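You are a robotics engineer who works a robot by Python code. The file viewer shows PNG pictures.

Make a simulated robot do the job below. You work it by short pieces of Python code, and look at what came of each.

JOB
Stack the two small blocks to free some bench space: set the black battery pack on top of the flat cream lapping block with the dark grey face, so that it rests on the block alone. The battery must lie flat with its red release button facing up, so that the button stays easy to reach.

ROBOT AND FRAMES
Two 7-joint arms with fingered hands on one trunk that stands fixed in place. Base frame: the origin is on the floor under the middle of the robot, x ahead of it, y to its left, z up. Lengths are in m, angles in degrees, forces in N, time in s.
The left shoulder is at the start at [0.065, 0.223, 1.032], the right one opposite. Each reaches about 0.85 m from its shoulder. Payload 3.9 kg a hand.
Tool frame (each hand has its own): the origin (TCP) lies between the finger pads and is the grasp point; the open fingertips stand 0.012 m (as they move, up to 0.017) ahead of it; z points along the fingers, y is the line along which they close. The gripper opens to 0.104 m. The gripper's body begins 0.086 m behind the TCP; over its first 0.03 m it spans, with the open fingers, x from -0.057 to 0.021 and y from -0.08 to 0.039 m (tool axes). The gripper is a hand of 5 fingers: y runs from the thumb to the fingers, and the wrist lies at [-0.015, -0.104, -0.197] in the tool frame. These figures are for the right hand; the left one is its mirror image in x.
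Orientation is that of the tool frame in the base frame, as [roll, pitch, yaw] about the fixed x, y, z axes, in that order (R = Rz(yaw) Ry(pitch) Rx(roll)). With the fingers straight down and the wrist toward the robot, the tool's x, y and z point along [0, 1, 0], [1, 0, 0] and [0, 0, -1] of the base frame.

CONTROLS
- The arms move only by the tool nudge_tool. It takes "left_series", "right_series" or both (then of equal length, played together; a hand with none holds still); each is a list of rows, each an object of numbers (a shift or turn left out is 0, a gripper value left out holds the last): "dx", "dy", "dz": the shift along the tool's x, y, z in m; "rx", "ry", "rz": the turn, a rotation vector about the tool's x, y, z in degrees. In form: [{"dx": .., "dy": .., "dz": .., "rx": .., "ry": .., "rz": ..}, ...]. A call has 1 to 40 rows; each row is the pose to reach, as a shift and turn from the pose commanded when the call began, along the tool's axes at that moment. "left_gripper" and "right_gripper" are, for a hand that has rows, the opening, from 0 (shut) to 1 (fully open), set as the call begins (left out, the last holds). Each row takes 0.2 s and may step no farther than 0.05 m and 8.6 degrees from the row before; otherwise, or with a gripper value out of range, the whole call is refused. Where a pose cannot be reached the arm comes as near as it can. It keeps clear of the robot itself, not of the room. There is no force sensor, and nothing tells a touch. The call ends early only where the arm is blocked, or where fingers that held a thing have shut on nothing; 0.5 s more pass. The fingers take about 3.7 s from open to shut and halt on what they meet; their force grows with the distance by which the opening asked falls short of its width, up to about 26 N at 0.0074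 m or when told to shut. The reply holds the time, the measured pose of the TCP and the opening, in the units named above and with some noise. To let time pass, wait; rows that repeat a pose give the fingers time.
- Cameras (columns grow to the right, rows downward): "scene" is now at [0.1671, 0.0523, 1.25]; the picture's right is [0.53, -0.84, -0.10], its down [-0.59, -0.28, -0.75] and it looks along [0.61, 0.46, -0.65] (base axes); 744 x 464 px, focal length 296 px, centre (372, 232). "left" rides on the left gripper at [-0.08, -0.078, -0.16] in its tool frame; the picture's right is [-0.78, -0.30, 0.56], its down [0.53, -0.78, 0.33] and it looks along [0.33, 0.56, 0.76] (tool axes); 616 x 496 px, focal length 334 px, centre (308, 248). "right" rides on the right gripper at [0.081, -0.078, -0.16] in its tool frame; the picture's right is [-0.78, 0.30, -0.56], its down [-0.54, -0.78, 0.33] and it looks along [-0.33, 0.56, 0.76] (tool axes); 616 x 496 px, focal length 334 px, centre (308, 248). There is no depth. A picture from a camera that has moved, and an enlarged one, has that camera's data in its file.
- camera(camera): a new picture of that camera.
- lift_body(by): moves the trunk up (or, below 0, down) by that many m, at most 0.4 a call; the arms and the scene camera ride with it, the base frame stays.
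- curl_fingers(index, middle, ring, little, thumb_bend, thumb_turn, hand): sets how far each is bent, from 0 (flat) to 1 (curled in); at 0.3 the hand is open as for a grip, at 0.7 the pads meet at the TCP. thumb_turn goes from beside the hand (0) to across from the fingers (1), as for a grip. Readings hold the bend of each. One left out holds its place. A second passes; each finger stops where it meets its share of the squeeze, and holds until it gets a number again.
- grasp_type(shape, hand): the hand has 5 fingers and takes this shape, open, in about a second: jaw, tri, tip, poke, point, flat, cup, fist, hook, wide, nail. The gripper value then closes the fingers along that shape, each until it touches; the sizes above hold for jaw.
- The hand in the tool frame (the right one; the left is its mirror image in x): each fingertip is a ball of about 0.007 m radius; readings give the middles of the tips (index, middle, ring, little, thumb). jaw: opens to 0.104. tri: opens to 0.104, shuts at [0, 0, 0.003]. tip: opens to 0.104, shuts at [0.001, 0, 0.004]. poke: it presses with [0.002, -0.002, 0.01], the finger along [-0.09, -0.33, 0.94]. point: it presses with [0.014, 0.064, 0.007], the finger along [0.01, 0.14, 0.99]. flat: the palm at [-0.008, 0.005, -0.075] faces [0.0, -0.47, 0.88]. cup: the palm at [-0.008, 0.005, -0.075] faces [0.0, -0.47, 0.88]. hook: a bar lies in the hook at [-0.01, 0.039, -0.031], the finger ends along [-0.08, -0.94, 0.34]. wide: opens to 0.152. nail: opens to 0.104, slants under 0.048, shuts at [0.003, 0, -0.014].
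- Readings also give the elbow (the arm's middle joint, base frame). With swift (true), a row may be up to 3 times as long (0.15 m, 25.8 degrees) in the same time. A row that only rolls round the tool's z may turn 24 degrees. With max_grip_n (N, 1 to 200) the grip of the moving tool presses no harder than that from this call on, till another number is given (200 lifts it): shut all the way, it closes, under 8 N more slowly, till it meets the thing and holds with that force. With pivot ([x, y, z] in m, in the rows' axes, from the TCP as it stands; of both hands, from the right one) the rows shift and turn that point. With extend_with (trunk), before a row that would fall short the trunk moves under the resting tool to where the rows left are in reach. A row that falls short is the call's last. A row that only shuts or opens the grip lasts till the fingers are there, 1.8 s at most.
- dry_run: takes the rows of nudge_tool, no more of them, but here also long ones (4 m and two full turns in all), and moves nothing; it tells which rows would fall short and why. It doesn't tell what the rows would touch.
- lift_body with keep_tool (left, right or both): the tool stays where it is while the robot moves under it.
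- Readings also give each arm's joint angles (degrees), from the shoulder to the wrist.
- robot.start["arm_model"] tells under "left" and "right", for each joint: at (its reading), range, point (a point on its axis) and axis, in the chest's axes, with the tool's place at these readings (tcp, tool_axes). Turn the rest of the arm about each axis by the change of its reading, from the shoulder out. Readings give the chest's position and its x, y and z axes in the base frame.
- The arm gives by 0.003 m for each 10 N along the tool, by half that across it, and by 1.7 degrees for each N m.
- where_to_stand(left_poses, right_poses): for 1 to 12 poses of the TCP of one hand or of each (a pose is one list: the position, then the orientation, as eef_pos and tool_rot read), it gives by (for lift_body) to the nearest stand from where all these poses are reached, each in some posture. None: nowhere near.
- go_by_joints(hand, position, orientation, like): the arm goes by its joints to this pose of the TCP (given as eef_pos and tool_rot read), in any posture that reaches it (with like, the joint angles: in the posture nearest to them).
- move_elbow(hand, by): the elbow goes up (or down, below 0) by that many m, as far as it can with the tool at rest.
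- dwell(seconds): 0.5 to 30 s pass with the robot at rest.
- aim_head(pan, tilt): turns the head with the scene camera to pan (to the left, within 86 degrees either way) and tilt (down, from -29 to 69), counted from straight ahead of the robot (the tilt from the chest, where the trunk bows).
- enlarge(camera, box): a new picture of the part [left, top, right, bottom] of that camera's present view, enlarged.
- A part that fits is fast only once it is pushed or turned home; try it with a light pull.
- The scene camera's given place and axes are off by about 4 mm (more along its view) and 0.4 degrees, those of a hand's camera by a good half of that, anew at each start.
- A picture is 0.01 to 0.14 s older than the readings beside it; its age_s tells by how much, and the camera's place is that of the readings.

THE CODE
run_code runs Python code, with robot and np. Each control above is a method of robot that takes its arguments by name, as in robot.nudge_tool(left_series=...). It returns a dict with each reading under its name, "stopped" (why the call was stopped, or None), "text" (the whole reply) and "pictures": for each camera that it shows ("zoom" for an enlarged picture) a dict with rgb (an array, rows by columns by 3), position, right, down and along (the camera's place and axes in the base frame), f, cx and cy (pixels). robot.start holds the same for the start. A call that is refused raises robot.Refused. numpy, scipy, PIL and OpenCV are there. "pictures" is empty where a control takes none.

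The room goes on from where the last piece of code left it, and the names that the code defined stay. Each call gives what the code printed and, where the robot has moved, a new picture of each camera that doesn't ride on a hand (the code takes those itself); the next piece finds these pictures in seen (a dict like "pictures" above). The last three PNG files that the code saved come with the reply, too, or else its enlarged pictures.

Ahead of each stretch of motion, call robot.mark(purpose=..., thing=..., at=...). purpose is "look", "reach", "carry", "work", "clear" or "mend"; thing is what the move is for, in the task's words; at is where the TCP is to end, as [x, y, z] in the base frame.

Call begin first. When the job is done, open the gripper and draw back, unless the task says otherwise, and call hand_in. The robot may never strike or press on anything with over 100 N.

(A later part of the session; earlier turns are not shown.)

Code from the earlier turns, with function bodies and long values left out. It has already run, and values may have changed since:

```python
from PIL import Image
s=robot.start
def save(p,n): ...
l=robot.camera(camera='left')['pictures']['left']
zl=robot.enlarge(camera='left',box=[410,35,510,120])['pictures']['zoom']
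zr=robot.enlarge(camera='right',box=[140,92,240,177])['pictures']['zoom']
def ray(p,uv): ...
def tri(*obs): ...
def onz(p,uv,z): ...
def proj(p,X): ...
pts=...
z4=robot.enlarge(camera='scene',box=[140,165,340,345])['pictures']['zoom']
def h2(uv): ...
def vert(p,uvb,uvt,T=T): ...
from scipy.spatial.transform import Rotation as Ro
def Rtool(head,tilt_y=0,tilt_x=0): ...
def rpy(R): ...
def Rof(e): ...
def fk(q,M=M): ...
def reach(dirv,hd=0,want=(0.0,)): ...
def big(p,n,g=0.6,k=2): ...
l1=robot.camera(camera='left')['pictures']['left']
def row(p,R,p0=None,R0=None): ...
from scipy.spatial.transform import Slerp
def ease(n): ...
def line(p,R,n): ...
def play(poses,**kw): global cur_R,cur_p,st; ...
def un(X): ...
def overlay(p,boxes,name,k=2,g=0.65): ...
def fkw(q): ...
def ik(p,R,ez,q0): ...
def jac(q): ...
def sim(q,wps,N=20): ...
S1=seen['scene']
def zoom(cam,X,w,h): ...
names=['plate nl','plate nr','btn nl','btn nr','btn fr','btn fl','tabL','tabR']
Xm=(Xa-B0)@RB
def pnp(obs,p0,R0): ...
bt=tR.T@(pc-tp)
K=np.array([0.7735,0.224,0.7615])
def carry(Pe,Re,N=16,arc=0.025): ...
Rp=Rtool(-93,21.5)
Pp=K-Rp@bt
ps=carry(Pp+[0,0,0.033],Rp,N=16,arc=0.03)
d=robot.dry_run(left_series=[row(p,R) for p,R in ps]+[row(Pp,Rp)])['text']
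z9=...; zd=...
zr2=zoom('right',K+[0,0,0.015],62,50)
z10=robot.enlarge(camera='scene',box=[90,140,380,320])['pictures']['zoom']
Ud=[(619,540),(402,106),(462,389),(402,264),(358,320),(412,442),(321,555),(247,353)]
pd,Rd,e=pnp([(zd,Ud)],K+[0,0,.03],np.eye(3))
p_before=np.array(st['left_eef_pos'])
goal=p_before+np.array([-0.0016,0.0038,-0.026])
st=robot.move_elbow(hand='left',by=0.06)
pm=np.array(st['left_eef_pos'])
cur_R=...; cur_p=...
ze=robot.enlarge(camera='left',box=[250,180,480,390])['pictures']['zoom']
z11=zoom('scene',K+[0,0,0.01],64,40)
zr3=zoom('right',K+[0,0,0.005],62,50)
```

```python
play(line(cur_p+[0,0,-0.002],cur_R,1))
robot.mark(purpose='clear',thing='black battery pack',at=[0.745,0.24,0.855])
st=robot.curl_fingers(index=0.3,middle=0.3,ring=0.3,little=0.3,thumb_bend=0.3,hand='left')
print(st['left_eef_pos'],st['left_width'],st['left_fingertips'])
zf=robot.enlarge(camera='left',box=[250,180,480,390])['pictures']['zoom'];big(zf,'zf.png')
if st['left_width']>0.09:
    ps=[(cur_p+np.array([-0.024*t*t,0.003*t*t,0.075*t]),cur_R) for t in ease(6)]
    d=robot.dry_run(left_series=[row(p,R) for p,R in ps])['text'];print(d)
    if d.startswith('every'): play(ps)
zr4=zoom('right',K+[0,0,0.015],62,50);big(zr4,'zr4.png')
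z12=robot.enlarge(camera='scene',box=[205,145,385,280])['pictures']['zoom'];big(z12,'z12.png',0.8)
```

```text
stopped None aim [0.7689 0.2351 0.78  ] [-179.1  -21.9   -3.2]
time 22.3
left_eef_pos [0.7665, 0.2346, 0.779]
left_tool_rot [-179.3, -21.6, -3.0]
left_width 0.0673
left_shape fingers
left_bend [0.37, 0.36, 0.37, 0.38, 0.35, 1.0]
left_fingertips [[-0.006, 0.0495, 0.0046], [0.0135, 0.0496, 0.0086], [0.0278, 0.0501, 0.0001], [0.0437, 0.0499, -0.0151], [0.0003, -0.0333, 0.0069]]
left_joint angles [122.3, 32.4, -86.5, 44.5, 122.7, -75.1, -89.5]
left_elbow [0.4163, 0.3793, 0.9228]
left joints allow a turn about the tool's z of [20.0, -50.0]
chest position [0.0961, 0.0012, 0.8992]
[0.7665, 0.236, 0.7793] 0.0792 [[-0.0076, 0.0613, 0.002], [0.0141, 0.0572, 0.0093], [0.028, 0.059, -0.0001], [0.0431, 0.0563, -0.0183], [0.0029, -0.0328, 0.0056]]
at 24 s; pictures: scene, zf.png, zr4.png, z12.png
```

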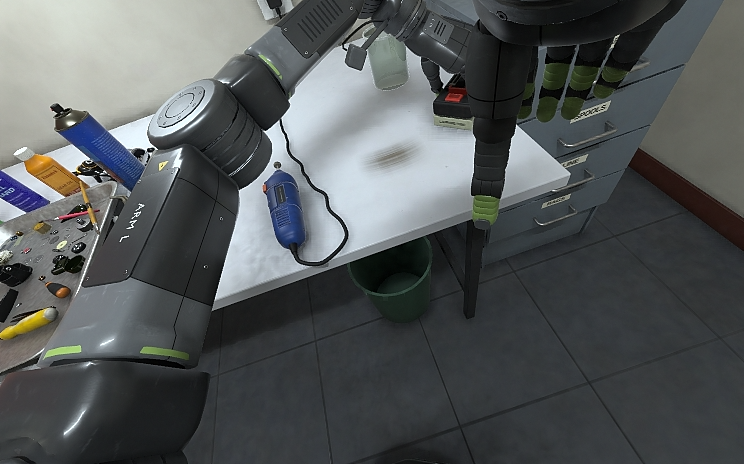

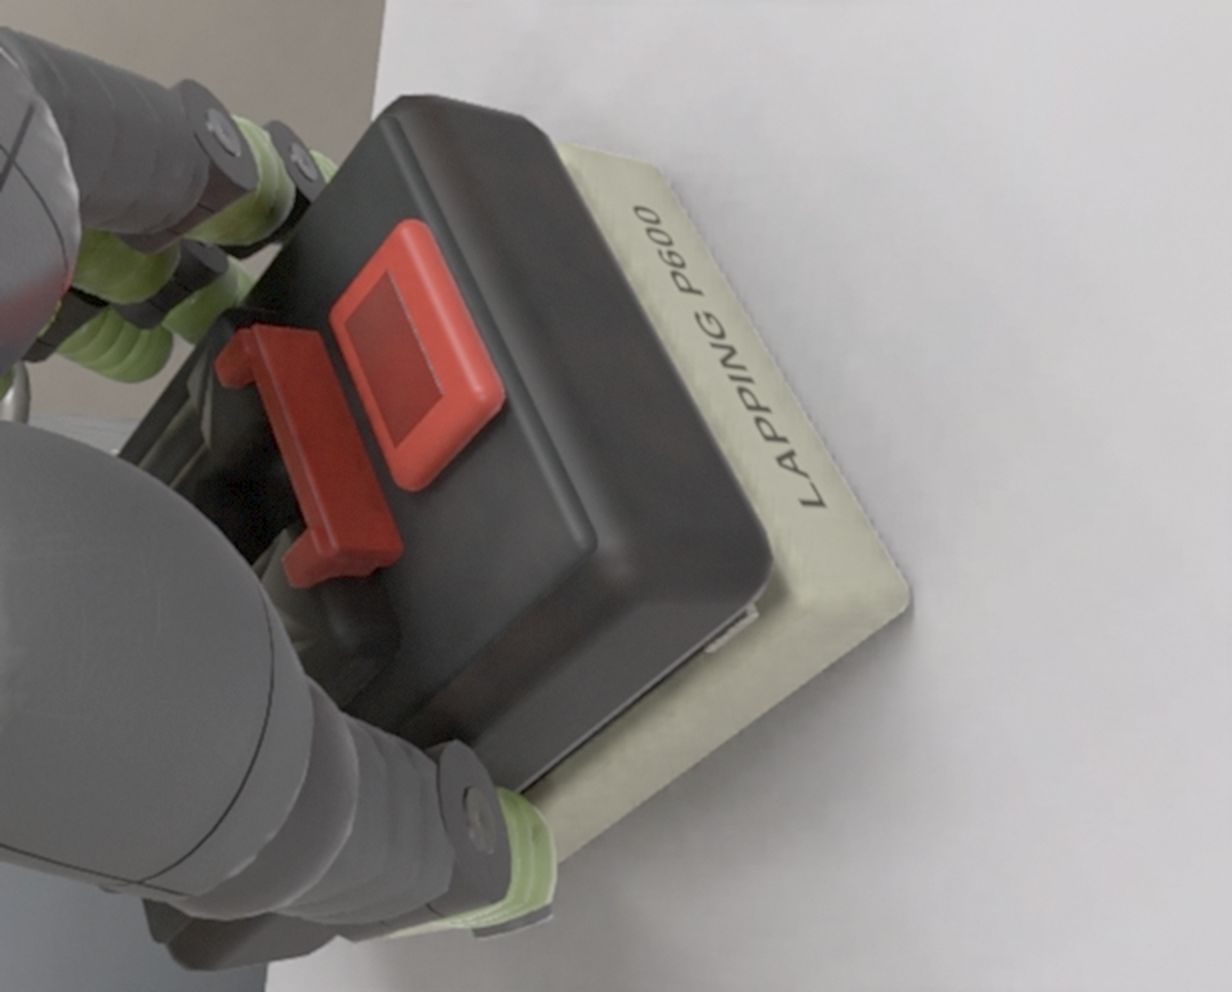

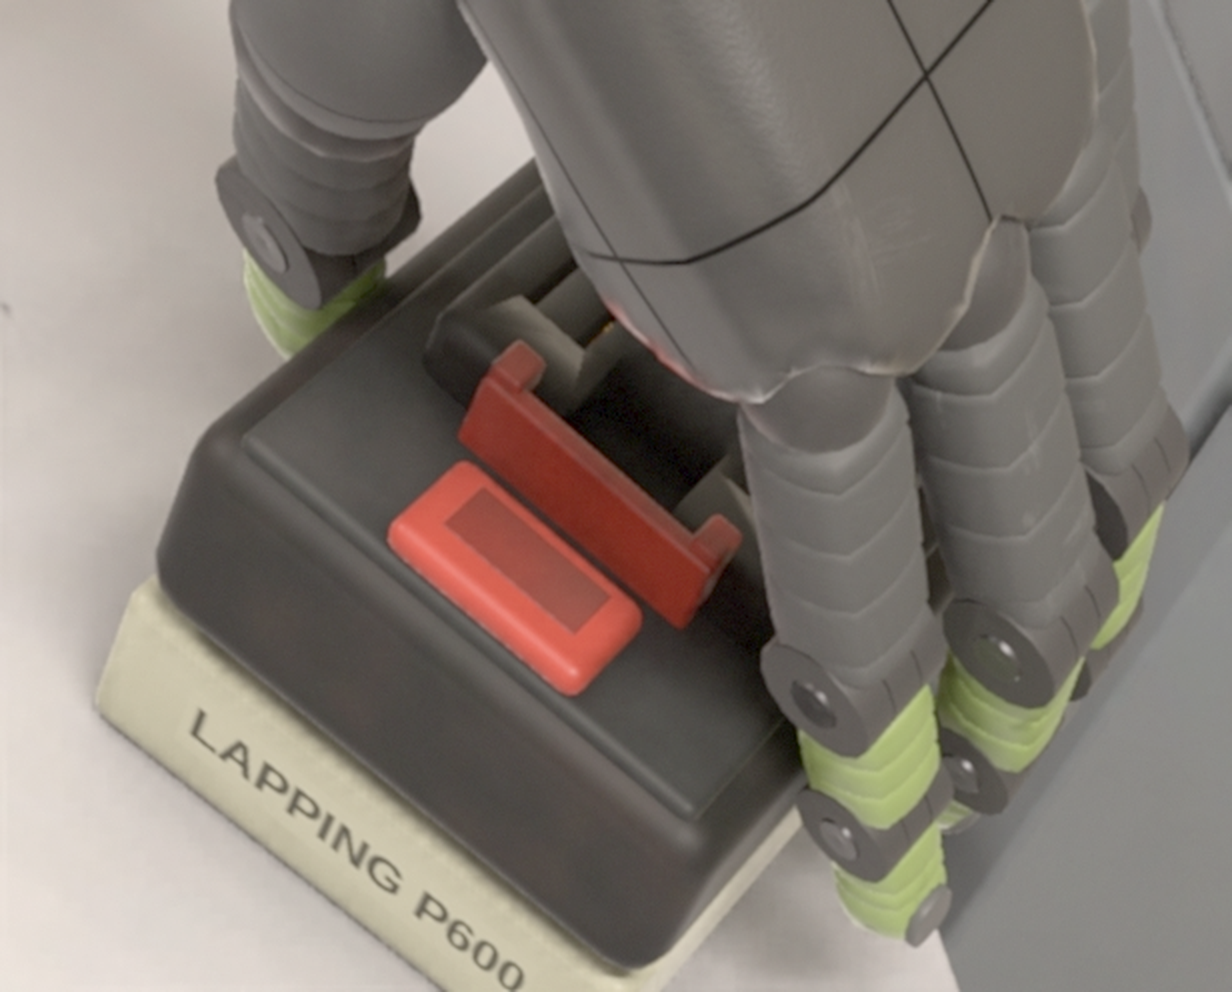

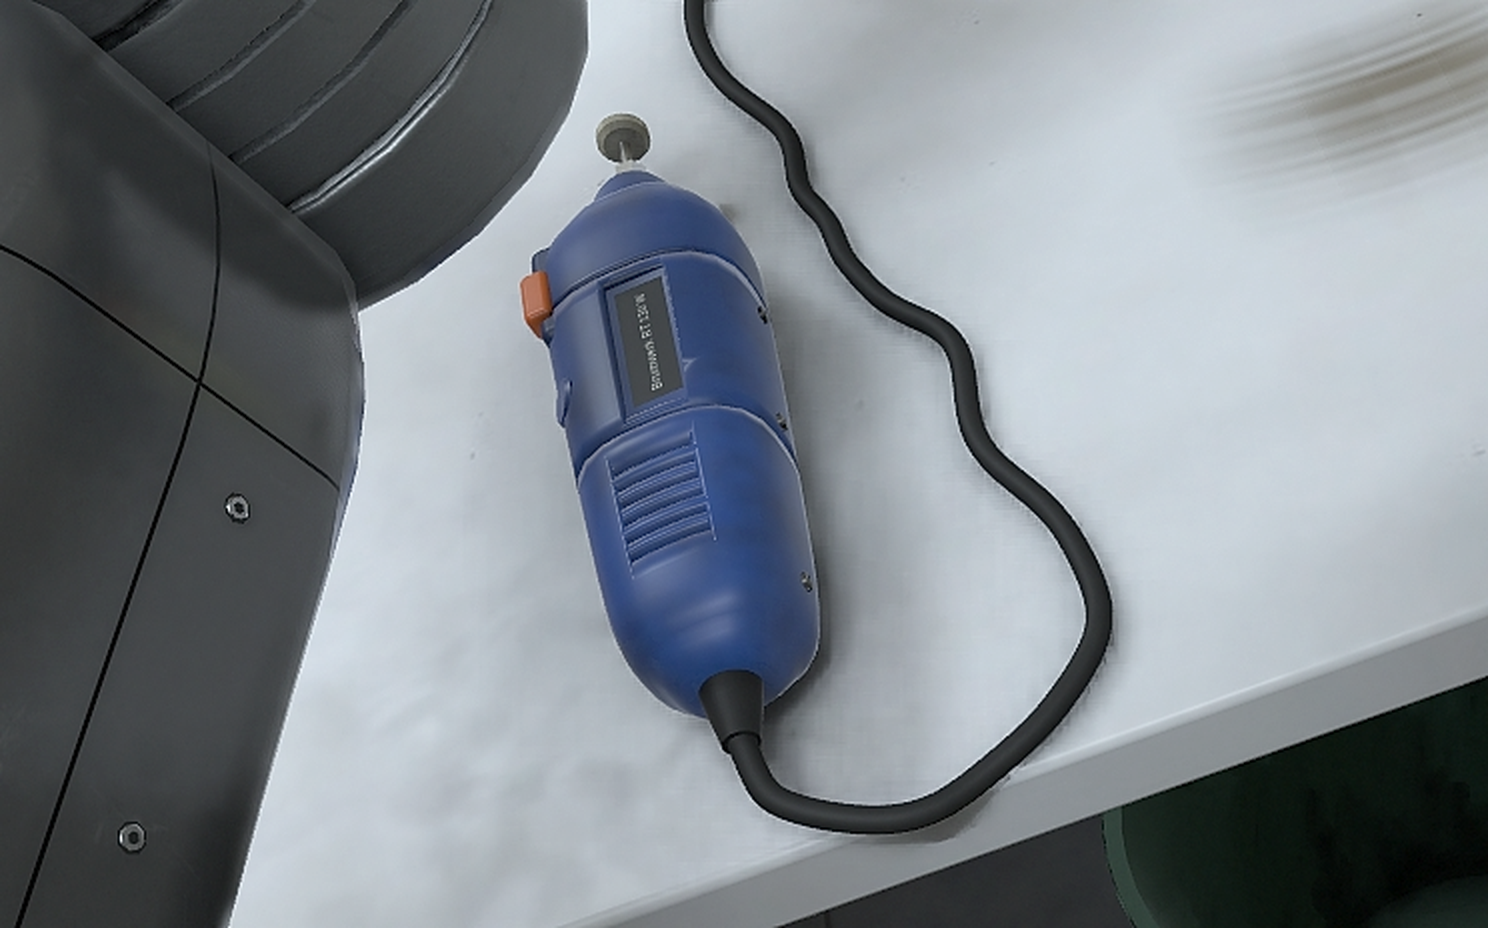

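```python
play([(cur_p,cur_R)],left_gripper=1.0)
if st['left_fingertips'][4][1]<-0.042:
    ps=[(cur_p+np.array([-0.024*t*t,0.003*t*t,0.075*t]),cur_R) for t in ease(6)]
    d=robot.dry_run(left_series=[row(p,R) for p,R in ps])['text'];print(d)
    if d.startswith('every'): play(ps)
zr4=zoom('right',K+[0,0,0.015],62,50);big(zr4,'zr4.png')
l5=robot.camera(camera='left')['pictures']['left'];big(l5,'l5.png',0.8)
```

```text
stopped None aim [0.7689 0.2351 0.78  ] [-179.1  -21.9   -3.2]
time 25.2
left_eef_pos [0.7664, 0.2356, 0.7794]
left_tool_rot [-179.3, -21.6, -2.9]
left_width 0.0975
left_shape jaw
left_bend [0.29, 0.3, 0.3, 0.31, 0.33, 1.0]
left_fingertips [[-0.0067, 0.0623, 0.0013], [0.0141, 0.0572, 0.0093], [0.028, 0.059, -0.0001], [0.0421, 0.0555, -0.0195], [0.0027, -0.0348, 0.006]]
left_joint angles [122.2, 32.5, -86.4, 44.7, 122.7, -75.0, -89.5]
left_elbow [0.4149, 0.3815, 0.921]
left joints allow a turn about the tool's z of [20.0, -50.0]
chest position [0.095, 0.0013, 0.8993]
at 26 s; pictures: scene, zr4.png, l5.png
```

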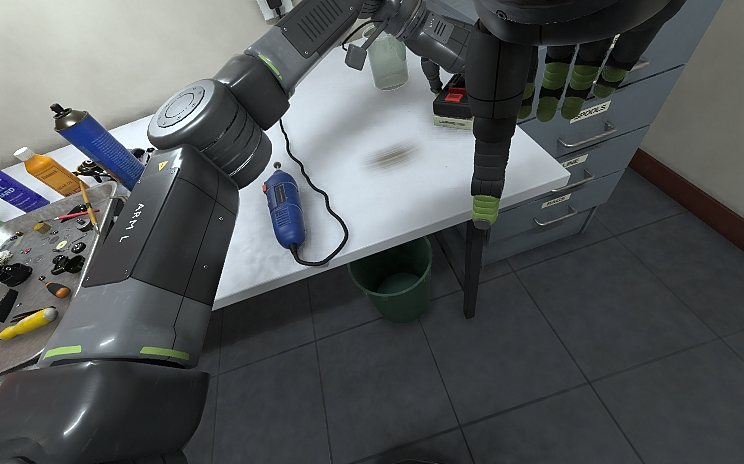

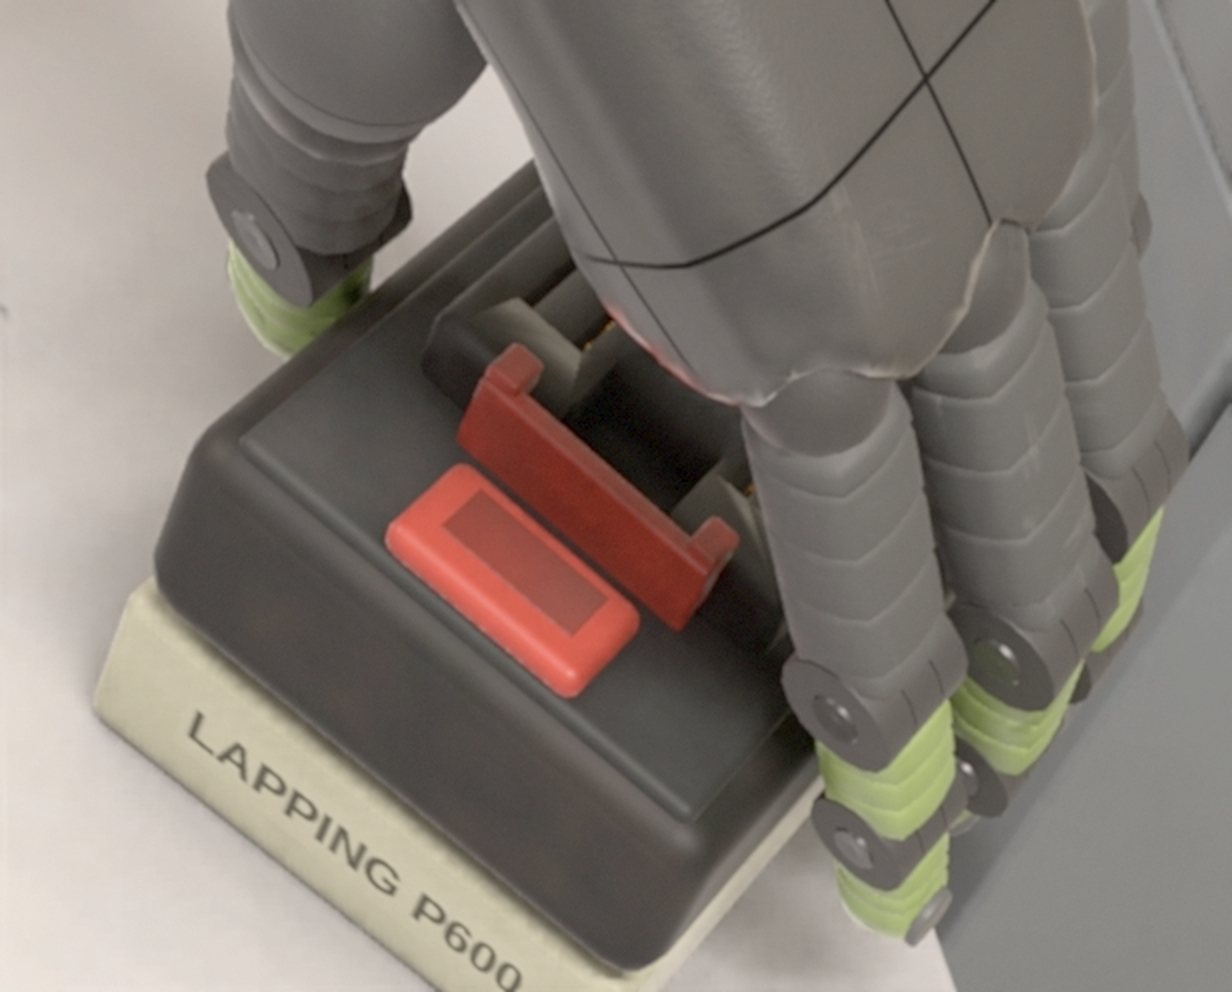

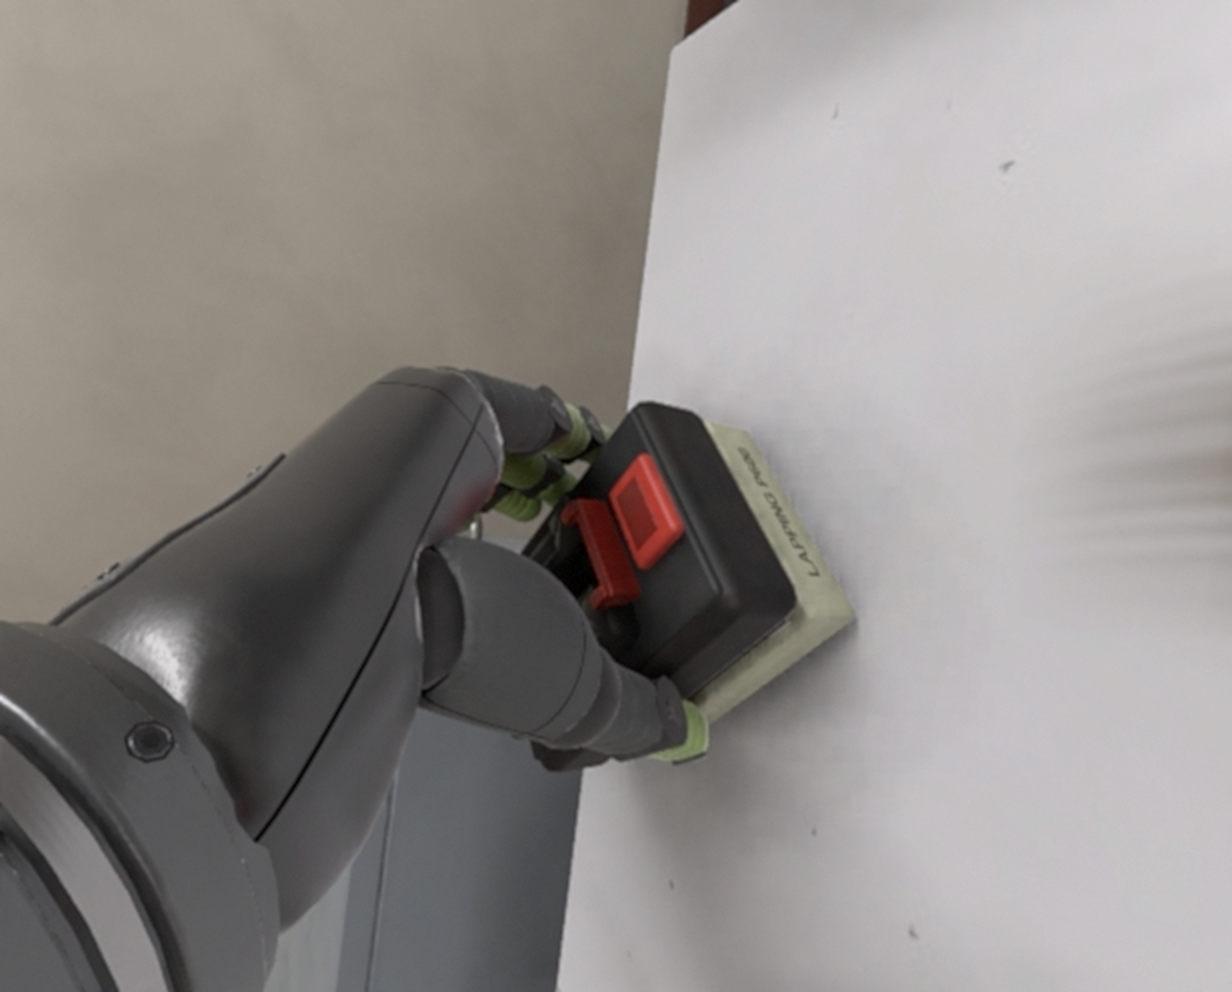

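```python
ps=[(cur_p+np.array(d),cur_R) for d in [(0,0.0022,0.002),(0,0.0026,0.012),(-0.002,0.0028,0.027),(-0.007,0.003,0.045),(-0.016,0.003,0.063),(-0.026,0.004,0.076)]]
d=robot.dry_run(left_series=[row(p,R) for p,R in ps])['text'];print(d)
if d.startswith('every'): play(ps,left_gripper=1.0)
zr4=zoom('right',K+[0,0,0.015],62,50);big(zr4,'zr4.png')
l5=robot.camera(camera='left')['pictures']['left'];big(l5,'l5.png',0.8)
```

```text
every row is in reach
left fingertips at the last pose, as now bent (base frame): [[0.731, 0.178, 0.851], [0.754, 0.182, 0.852], [0.763, 0.179, 0.865], [0.77, 0.182, 0.888], [0.747, 0.274, 0.852]]
stopped None aim [0.7429 0.2391 0.856 ] [-179.1  -21.9   -3.2]
time 29.4
left_eef_pos [0.7406, 0.2384, 0.8576]
left_tool_rot [-179.3, -21.7, -2.9]
left_width 0.1003
left_shape jaw
left_bend [0.3, 0.3, 0.3, 0.31, 0.18, 0.98]
left_fingertips [[-0.0072, 0.0587, 0.0023], [0.0111, 0.0588, 0.0037], [0.028, 0.059, -0.0001], [0.0421, 0.0555, -0.0195], [-0.0009, -0.0591, 0.0013]]
left_joint angles [130.1, 34.9, -86.5, 48.6, 123.3, -80.4, -83.5]
left_elbow [0.3971, 0.3949, 0.959]
left joints allow a turn about the tool's z of [20.0, -230.0]
chest position [0.0948, 0.0014, 0.8997]
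at 29 s; pictures: scene, zr4.png, l5.png
```

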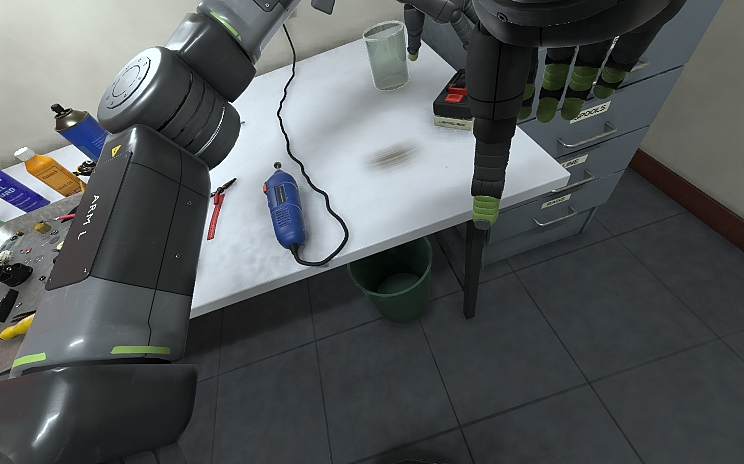

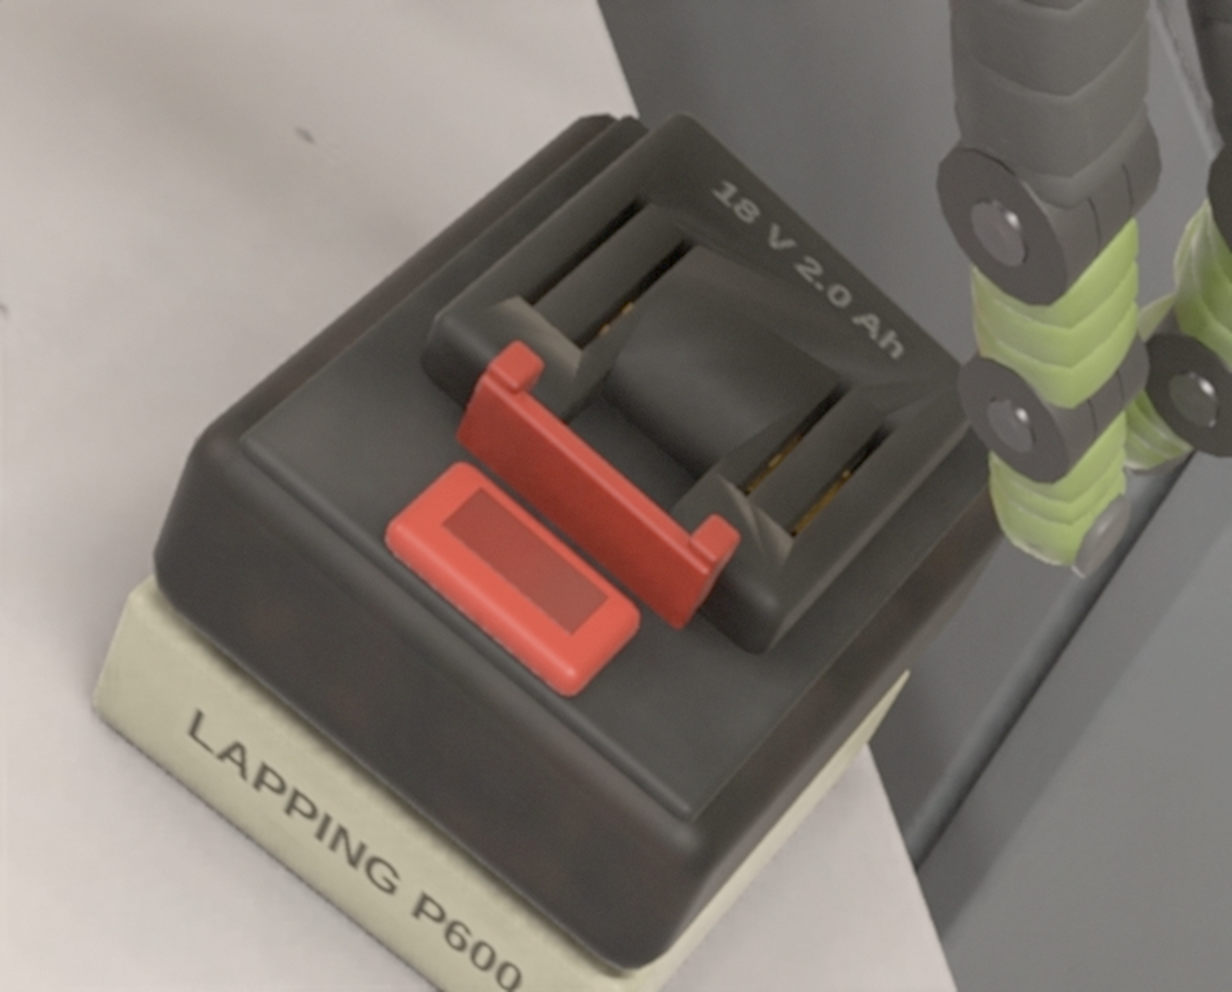

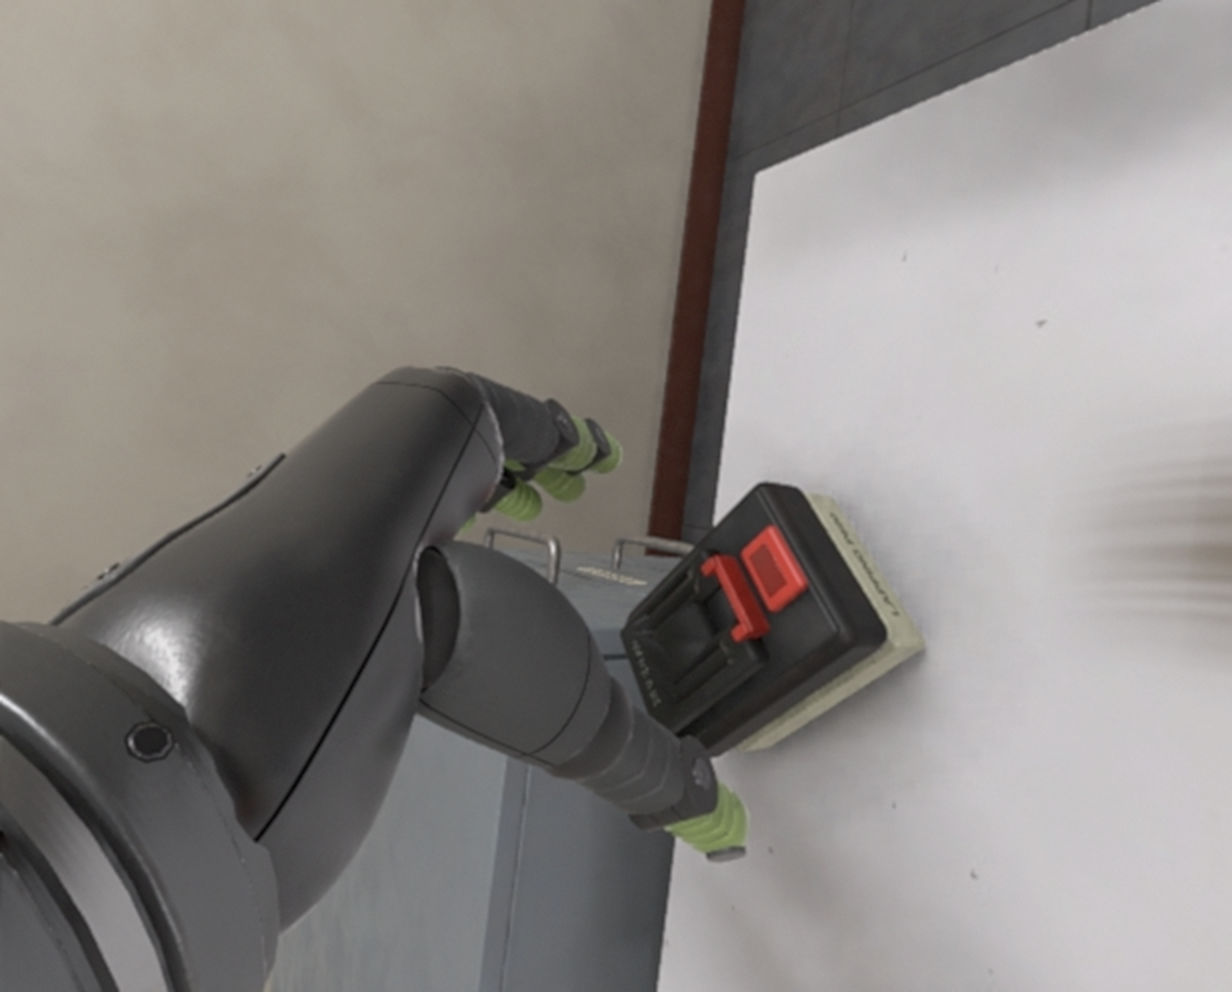

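```python
w0=np.array([0.4542,0.5748,0.7604])
r0=tri((z4,h2((922,808))),(l1,h2((1000,895))),(l,(514,435)));print('rear0',r0)
r0=onz(z4,h2((922,808)),0.761);print(r0, onz(z4,h2((927,450)),0.761))
w1=onz(z12,h2((623,136)),0.760);r1=onz(z12,h2((731,692)),0.760)
print(w1,r1,np.linalg.norm(w0-r0),np.linalg.norm(w1-r1))
print('head',np.degrees(np.arctan2(*(w0-r0)[1::-1])),np.degrees(np.arctan2(*(w1-r1)[1::-1])))
print('shift',(w1+r1-w0-r0)/2)
print('width',np.linalg.norm(onz(z12,h2((578,485)),0.76)-onz(z12,h2((797,455)),0.76)))
a1=(w1-r1)/np.linalg.norm(w1-r1);n1=np.array([-a1[1],a1[0],0])
for nm,uv,z in [('switch',(536,300),0.773),('seam',(685,408),0.783),('seam2',(655,255),0.783),('lock',(563,400),0.772),('nose',(630,185),0.765),('cord',(960,350),0.738),('cord',(980,450),0.738),('cord',(1090,570),0.738),('cord',(870,290),0.738),('cord',(800,180),0.738)]:
    x=onz(z12,h2(uv),z);print(nm,x,(x-r1)@a1,(x-r1)@n1)
z13=robot.enlarge(camera='scene',box=[170,150,370,285])['pictures']['zoom'];big(z13,'z13.png',0.8)
Image.fromarray(S1['rgb']).crop((100,130,370,300)).resize((1350,850),Image.LANCZOS).save('before.png')
```

```text
rear0 (array([0.3134, 0.4315, 0.7602]), array([0.0002, 0.0006, 0.0008]))
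[0.3134 0.4308 0.761 ] [0.4555 0.5777 0.761 ]
[0.5281 0.4859 0.76  ] [0.3946 0.333  0.76  ] 0.20135649344016404 0.20295041651465415
head 45.63558056141979 48.8672004871301
shift [ 0.0775 -0.0934 -0.0007]
width 0.05438160755961136
switch [0.4627 0.4481 0.773 ] 0.13148671060870643 0.02442275407650249
seam [0.4419 0.3729 0.783 ] 0.06110910110651431 -0.009424320564472314
seam2 [0.4781 0.4142 0.783 ] 0.11610120725648719 -0.009515173914997187
lock [0.4398 0.4177 0.772 ] 0.0935003103327335 0.021657829149336078
nose [0.5092 0.4628 0.765 ] 0.17311562585085385 -0.0009715550882954774
cord [0.5069 0.3627 0.738 ] 0.09621931047200286 -0.06504291255462331
cord [0.4814 0.3382 0.738 ] 0.060995967870151324 -0.06194277082594804
cord [0.4607 0.2923 0.738 ] 0.012818249112879805 -0.07652333044454525
cord [0.5169 0.3998 0.738 ] 0.13072337690438016 -0.04818286819893835
cord [0.5458 0.4474 0.738 ] 0.18562242229082912 -0.03863894100846613
at 29 s; pictures: z13.png, before.png
```

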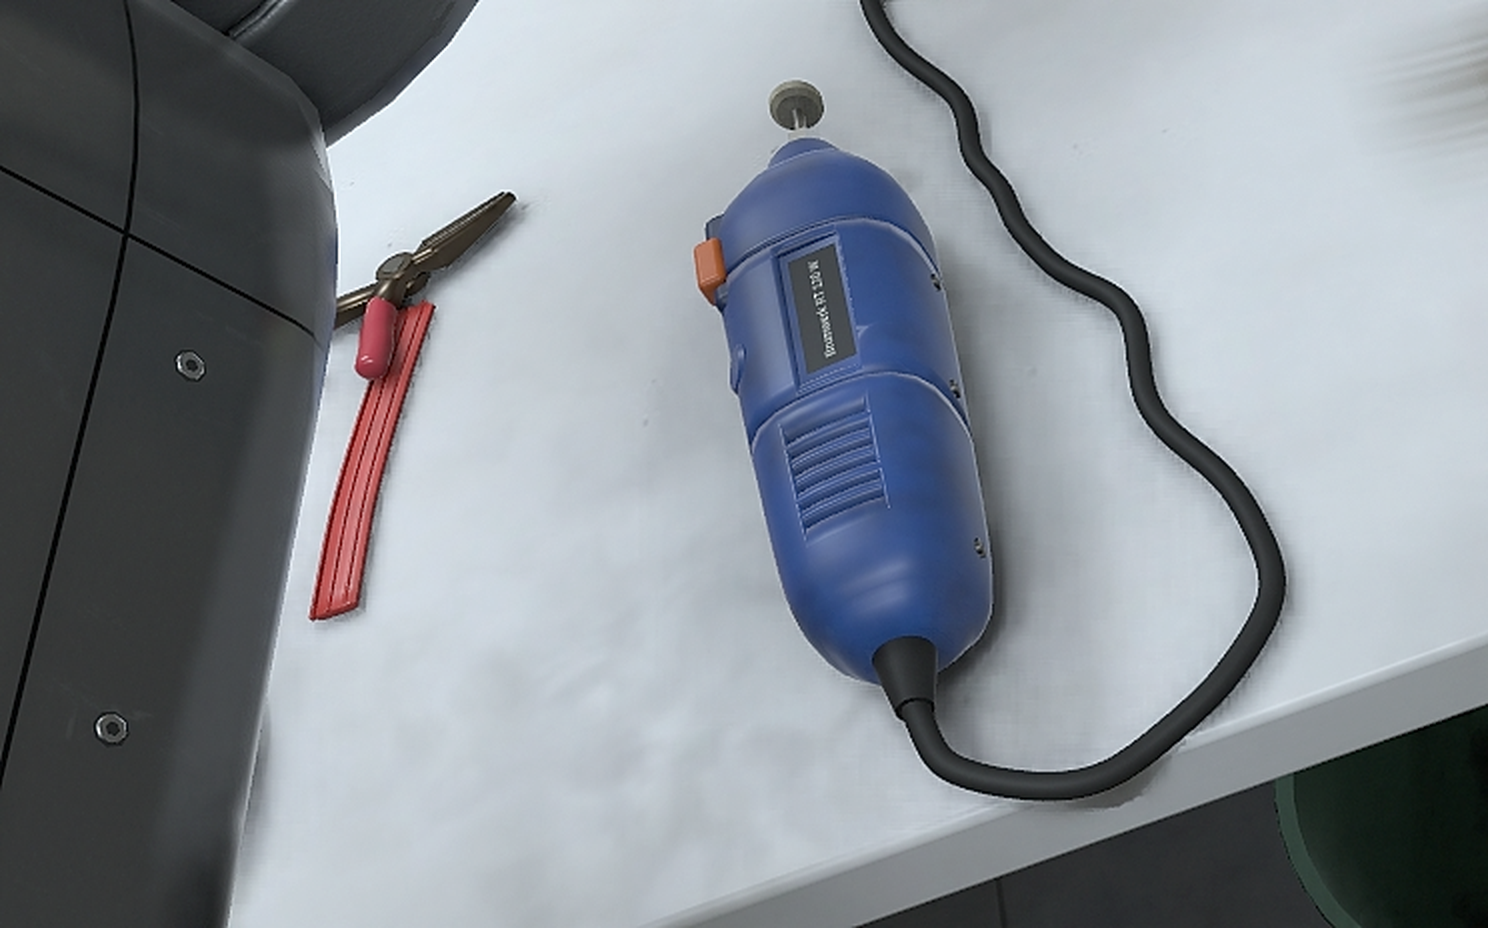

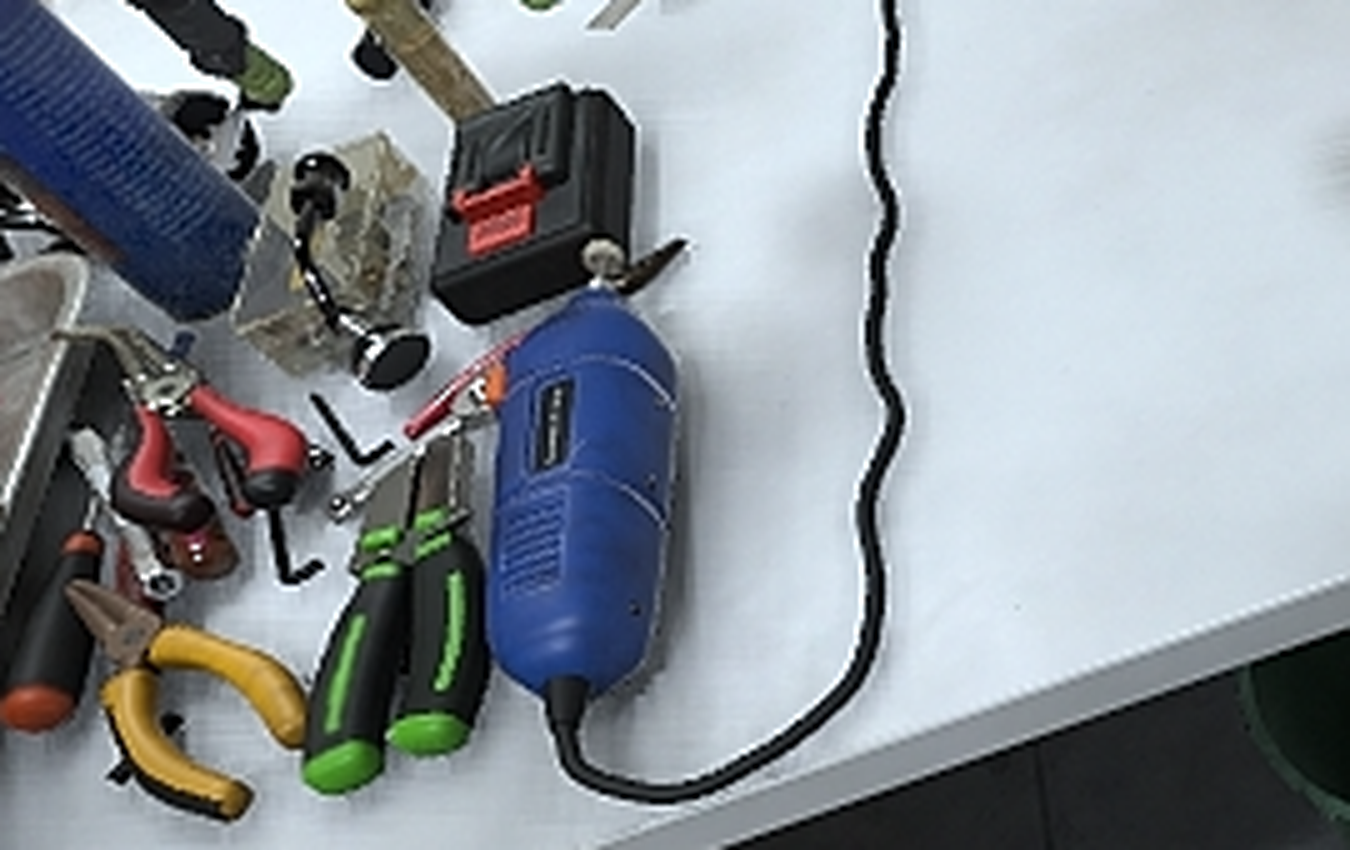

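```python
Gd=r1+a1*0.070;Gd[2]=0.7625
a0=(w0-r0);a0[2]=0;a0/=np.linalg.norm(a0);n0=np.array([-a0[1],a0[0],0])
for nm,p_,uv,z in [('strip',z13,(434,305),0.737),('strip',z13,(358,608),0.737),('strip',z13,(311,619),0.737),('plier handle',z13,(372,372),0.742),('plier tip',z13,(512,197),0.74)]:
    x=onz(p_,h2(uv),z);print(nm,x,round((x-r0)@a0,4),round((x-r0)@n0,4))
for uv in [(835,740),(815,840),(808,590),(820,655)]:
    x=onz(z4,h2(uv),0.745);print('green pliers',round((x-r0)@a0,4),round((x-r0)@n0,4))
Pd=r0+a0*0.070-n0*0.012;Pd[2]=0.7625
print(Gd,Pd)
Cp=np.array(st['chest position']);CR=np.array(st['chest axes']).T
mid=np.array([0.65,0.28,0.86]);Rm=Rtool(-78,16)
q=sim(st['left_joint angles'],[(mid,Rm)])
C0,CR0=Cp.copy(),CR.copy();C1=np.array(s['chest position']);CR1=np.array(s['chest axes']).T
sl=Slerp([0,1],Ro.from_matrix([CR0,CR1]))
for t in np.linspace(0.05,1,20):
    Cp=C0+(C1-C0)*t;CR=sl(t).as_matrix()
    for _ in range(3):
        a,b,P=fkw(q);e=np.r_[mid+[0,0,0.12*t]-a,Ro.from_matrix(Rm@b.T).as_rotvec()];q+=np.degrees(np.linalg.pinv(jac(q))@e)
print('raised',np.round(q),fkw(q)[2][3])
for ty in (0,10):
    print(ty);sim(q,[(Gd+[0,0,0.08],Rtool(-41,ty)),(Gd,Rtool(-41,ty)),(Pd,Rtool(-44,ty)),(Pd+[0,0,0.2],Rtool(-44,ty))])
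```

```text
strip [0.4456 0.5729 0.737 ] 0.1939 0.0048
strip [0.3602 0.5052 0.737 ] 0.0859 0.0185
strip [0.3527 0.5156 0.737 ] 0.0881 0.0312
plier handle [0.4178 0.5633 0.742 ] 0.1677 0.018
plier tip [0.4853 0.5788 0.74  ] 0.226 -0.0194
green pliers 0.0566 0.0417
green pliers 0.0102 0.0466
green pliers 0.1463 0.0592
green pliers 0.1052 0.051
[0.4406 0.3858 0.7625] [0.3709 0.4725 0.7625]
[0.6945 0.258  0.8599] [132.  46. -88.  66. 122. -76. -70.] [0.3615 0.4429 0.9571]
[0.65 0.28 0.86] [135.  55. -90.  79. 119. -74. -57.] [0.3224 0.4783 0.9547]
raised [118.  45. -94.  61. 123. -73. -68.] [0.3014 0.4389 1.1042]
0
[0.5453 0.3329 0.9112] [ 119.   69. -100.   93.  115.  -61.  -42.] [0.1957 0.5217 1.0714]
[0.4406 0.3858 0.8425] [ 118.   91. -105.  111.  105.  -57.  -25.] [0.081  0.5512 1.0321]
[0.4406 0.3858 0.8025] [ 114.   90. -109.  111.  104.  -50.  -27.] [0.0825 0.5511 1.0301]
[0.4406 0.3858 0.7625] [ 110.   89. -113.  109.  103.  -43.  -30.] [0.089  0.5506 1.0287]
[0.4058 0.4291 0.7625] [ 111.   97. -112.  108.  109.  -48.  -42.] [0.0449 0.5508 1.0217]
[0.3709 0.4725 0.7625] [ 112.  104. -111.  105.  114.  -55.  -54.] [0.0083 0.5462 1.0147]
[0.3709 0.4725 0.8625] [117. 104. -97. 106. 114. -71. -44.] [0.0068 0.5459 1.0139]
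[0.3709 0.4725 0.9625] [123.  99. -85. 101. 115. -87. -36.] [0.0357 0.5502 1.0231]
10
[0.5453 0.3329 0.9112] [ 120.   70. -101.   97.  110.  -58.  -40.] [0.1878 0.525  1.0715]
[0.4406 0.3858 0.8425] [ 119.   93. -106.  118.   92.  -54.  -19.] [0.0676 0.5515 1.0278]
[0.4406 0.3858 0.8025] [ 115.   93. -110.  118.   89.  -47.  -20.] [0.0687 0.5515 1.0265]
[0.4406 0.3858 0.7625] [ 111.   91. -114.  117.   85.  -40.  -19.] [0.0754 0.5513 1.0262]
[0.4058 0.4291 0.7625] [ 112.  101. -113.  116.   95.  -43.  -36.] [0.0249 0.5488 1.0167]
[0.3709 0.4725 0.7625] [ 113.  108. -113.  112.  103.  -48.  -51.] [-0.0169  0.5403  1.0071]
[0.3709 0.4725 0.8625] [118. 108. -97. 114. 106. -66. -44.] [-0.0159  0.5405  1.006 ]
[0.3709 0.4725 0.9625] [123. 102. -83. 109. 109. -82. -37.] [0.016  0.5475 1.0154]
at 29 s; pictures: none, as the robot has not moved
```

```python
robot.mark(purpose='mend',thing='rotary tool pushed out of place',at=[float(v) for v in Gd])
play(line(mid,Rm,5))
st=robot.lift_body(by=0.12);print(st['text'])
cur_p=np.array(st['left_eef_pos']);cur_R=Rof(st['left_tool_rot'])
Rgd=Rtool(-41,0)
ps=line(Gd+[0,0,0.075],Rgd,10)
d=robot.dry_run(left_series=[row(p,R) for p,R in ps]+[row(Gd,Rgd),row(Pd,Rtool(-44,0))])['text'];print(d)
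if d.startswith('every') and st['left_elbow'][2]>1.0: play(ps,left_gripper=0.8)
l6=robot.camera(camera='left')['pictures']['left'];big(l6,'l6.png',0.8)
```

```text
stopped None aim [0.65 0.28 0.86] [180. -16.  12.]
time 31.1
left_eef_pos [0.6459, 0.2807, 0.8602]
left_tool_rot [179.9, -16.2, 12.1]
left_width 0.1002
left_shape jaw
left_bend [0.3, 0.3, 0.3, 0.31, 0.18, 0.98]
left_fingertips [[-0.0072, 0.0587, 0.0023], [0.0111, 0.0588, 0.0037], [0.028, 0.059, -0.0001], [0.0421, 0.0555, -0.0195], [-0.0009, -0.0591, 0.0013]]
left_joint angles [135.0, 55.5, -89.1, 80.5, 118.7, -74.3, -56.2]
left_elbow [0.3163, 0.482, 0.9541]
left joints allow a turn about the tool's z of [110.0, -230.0]
chest position [0.095, 0.0009, 0.9005]
time: 33.1
left_eef_pos: [0.6465, 0.2809, 0.9787]
left_tool_rot: [179.9, -15.8, 12.1]
left_width: 0.1002
left_shape: jaw
left_bend: [0.3, 0.3, 0.3, 0.31, 0.18, 0.98]
left_fingertips: [[-0.0072, 0.0587, 0.0023], [0.0111, 0.0588, 0.0037], [0.028, 0.059, -0.0001], [0.0421, 0.0555, -0.0195], [-0.0009, -0.0591, 0.0013]]
left_joint angles: [93.8, 38.6, -43.5, 63.2, 88.8, -92.0, -61.0]
left_elbow: [0.326, 0.4154, 1.0147]
right_eef_pos: [0.4657, 0.081, 1.0396]
right_tool_rot: [-179.8, 0.0, 90.0]
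right_width: 0.1037
right_shape: jaw
right_bend: [0.3, 0.3, 0.3, 0.3, 0.3, 0.97]
right_fingertips: [[0.0064, 0.0579, 0.0028], [-0.0108, 0.059, 0.0036], [-0.0278, 0.0588, -0.0002], [-0.0438, 0.0571, -0.0191], [-0.0003, -0.0592, 0.0022]]
right_joint angles: [128.0, 5.6, -81.3, 94.3, -99.3, 98.3, -92.6]
right_elbow: [0.3535, -0.237, 1.1882]
trunk travel left (down, up): [-0.161, 0.23]
chest position: [0.0293, 0.0013, 1.0409]
chest axes: [[0.9814, -0.0004, -0.1918], [0.0, 1.0, -0.0018], [0.1918, 0.0018, 0.9814]]
head pan, tilt: [32.7, 31.2]
every row is in reach
left fingertips at the last pose, as now bent (base frame): [[0.409, 0.426, 0.76], [0.422, 0.439, 0.759], [0.434, 0.451, 0.763], [0.441, 0.463, 0.782], [0.329, 0.512, 0.761]]
stopped None aim [0.4406 0.3858 0.8375] [180.   0.  49.]
time 35.6
left_eef_pos [0.4414, 0.384, 0.8378]
left_tool_rot [179.7, -0.1, 48.9]
left_width 0.0844
left_shape jaw
left_bend [0.38, 0.38, 0.38, 0.39, 0.37, 0.98]
left_fingertips [[-0.0062, 0.0485, 0.0035], [0.0102, 0.0478, 0.004], [0.0277, 0.0497, 0.0002], [0.0418, 0.0477, -0.0153], [-0.0008, -0.0496, 0.0027]]
left_joint angles [45.8, 90.9, -35.1, 111.3, 105.2, -54.9, -25.0]
left_elbow [0.0793, 0.5529, 1.041]
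left joints allow a turn about the tool's z of [160.0, -100.0]
chest position [0.0267, 0.0024, 1.0427]
at 36 s; pictures: scene, l6.png
```

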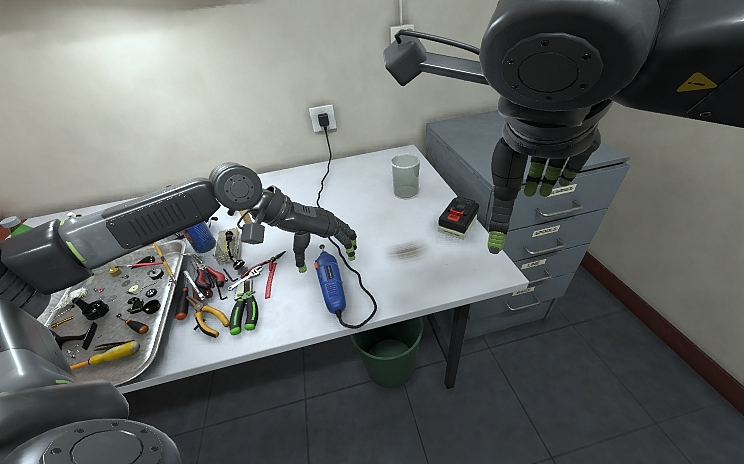

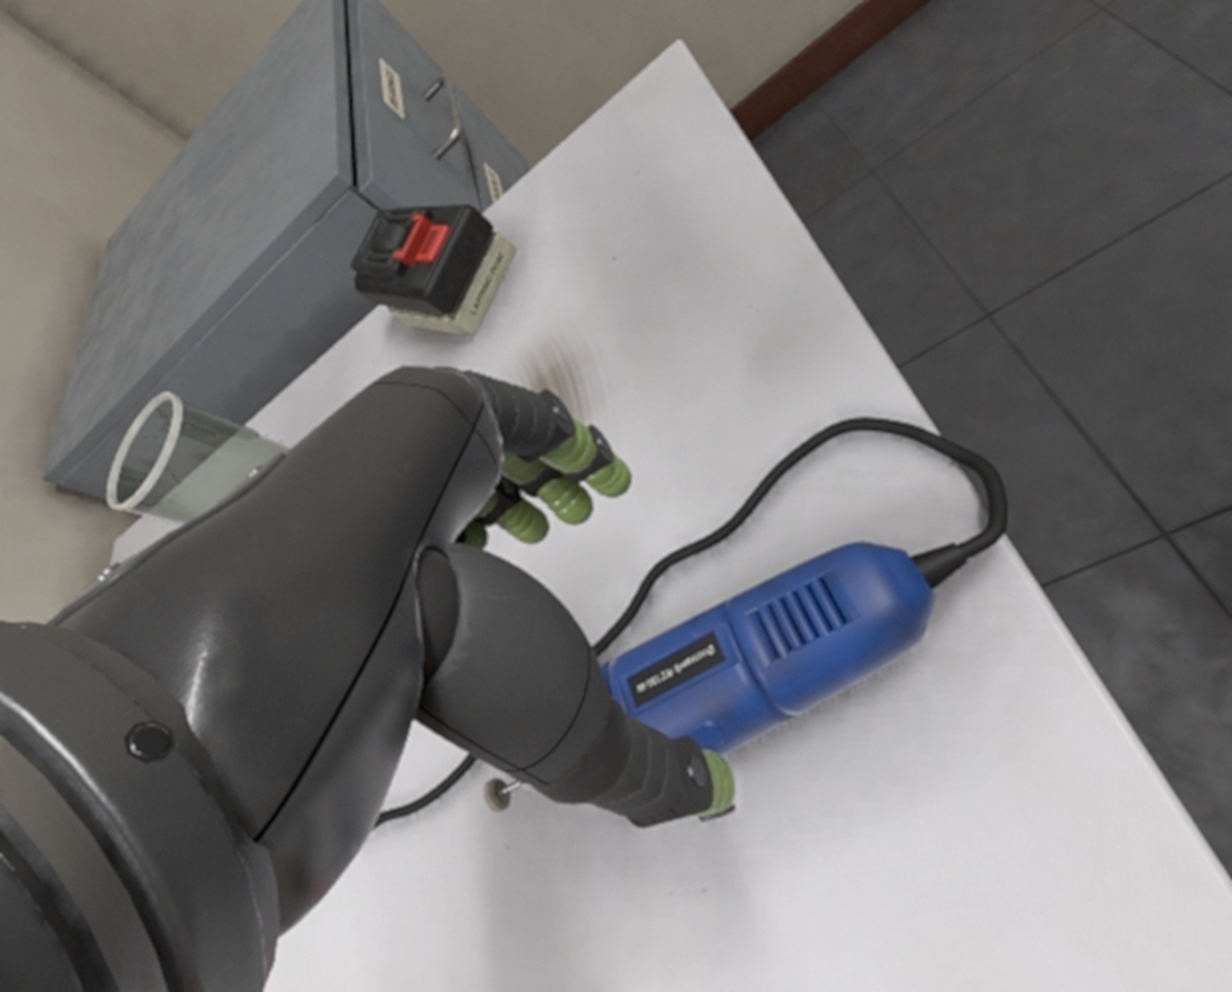

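```python
wa=tri((l6,h2((496,794))),(z12,h2((623,136))));ra=tri((l6,h2((922,572))),(z12,h2((731,692))));print(wa,ra)
w2=onz(l6,h2((496,794)),0.761);r2=onz(l6,h2((922,572)),0.761);a2=(w2-r2)/np.linalg.norm(w2-r2)
print(w2,r2,np.degrees(np.arctan2(a2[1],a2[0])))
G2=r2+a2*0.070;G2[2]=0.764;print(G2,Gd)
if np.linalg.norm(G2-Gd)<0.008:
    Rgd=Rtool(np.degrees(np.arctan2(a2[1],a2[0]))-90,0)
    robot.mark(purpose='mend',thing='rotary tool pushed out of place',at=[float(v) for v in G2])
    play(line(G2,Rgd,5))
    play([(cur_p,cur_R)],left_gripper=0.0)
l7=robot.camera(camera='left')['pictures']['left'];big(l7,'l7.png',0.8)
z14=robot.enlarge(camera='scene',box=[200,205,410,345])['pictures']['zoom'];big(z14,'z14.png',0.8)
```

```text
(array([0.5259, 0.4823, 0.7625]), array([0.0001, 0.0001])) (array([0.3941, 0.3325, 0.7605]), array([0.0003, 0.0003]))
[0.527  0.4829 0.761 ] [0.3937 0.3326 0.761 ] 48.417598170890685
[0.4401 0.385  0.764 ] [0.4406 0.3858 0.7625]
stopped None aim [0.4401 0.385  0.764 ] [180.    0.   48.4]
time 37.6
left_eef_pos [0.4403, 0.3848, 0.7634]
left_tool_rot [179.8, 0.0, 48.4]
left_width 0.0844
left_shape jaw
left_bend [0.38, 0.38, 0.38, 0.39, 0.37, 0.98]
left_fingertips [[-0.0062, 0.0485, 0.0035], [0.0102, 0.0478, 0.004], [0.0277, 0.0497, 0.0002], [0.0418, 0.0477, -0.0153], [-0.0008, -0.0496, 0.0027]]
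left_joint angles [39.4, 88.7, -40.9, 109.5, 102.3, -44.7, -29.6]
left_elbow [0.0862, 0.5478, 1.0218]
left joints allow a turn about the tool's z of [160.0, -170.0]
chest position [0.0268, 0.0024, 1.0427]
stopped None aim [0.4401 0.385  0.764 ] [180.    0.   48.4]
time 40.2
left_eef_pos [0.4405, 0.3849, 0.7638]
left_tool_rot [179.9, 0.0, 48.3]
left_width 0.0338
left_shape jaw
left_bend [0.57, 0.57, 0.57, 0.6, 0.55, 1.0]
left_fingertips [[-0.0041, 0.0243, 0.0039], [0.011, 0.0237, 0.004], [0.0281, 0.0237, 0.0009], [0.0427, 0.022, -0.0111], [-0.0021, -0.0309, 0.0035]]
left_joint angles [39.4, 88.7, -40.9, 109.5, 102.3, -44.8, -29.7]
left_elbow [0.0862, 0.5478, 1.0218]
left joints allow a turn about the tool's z of [160.0, -170.0]
chest position [0.0268, 0.0024, 1.0427]
at 40 s; pictures: scene, l7.png, z14.png
```

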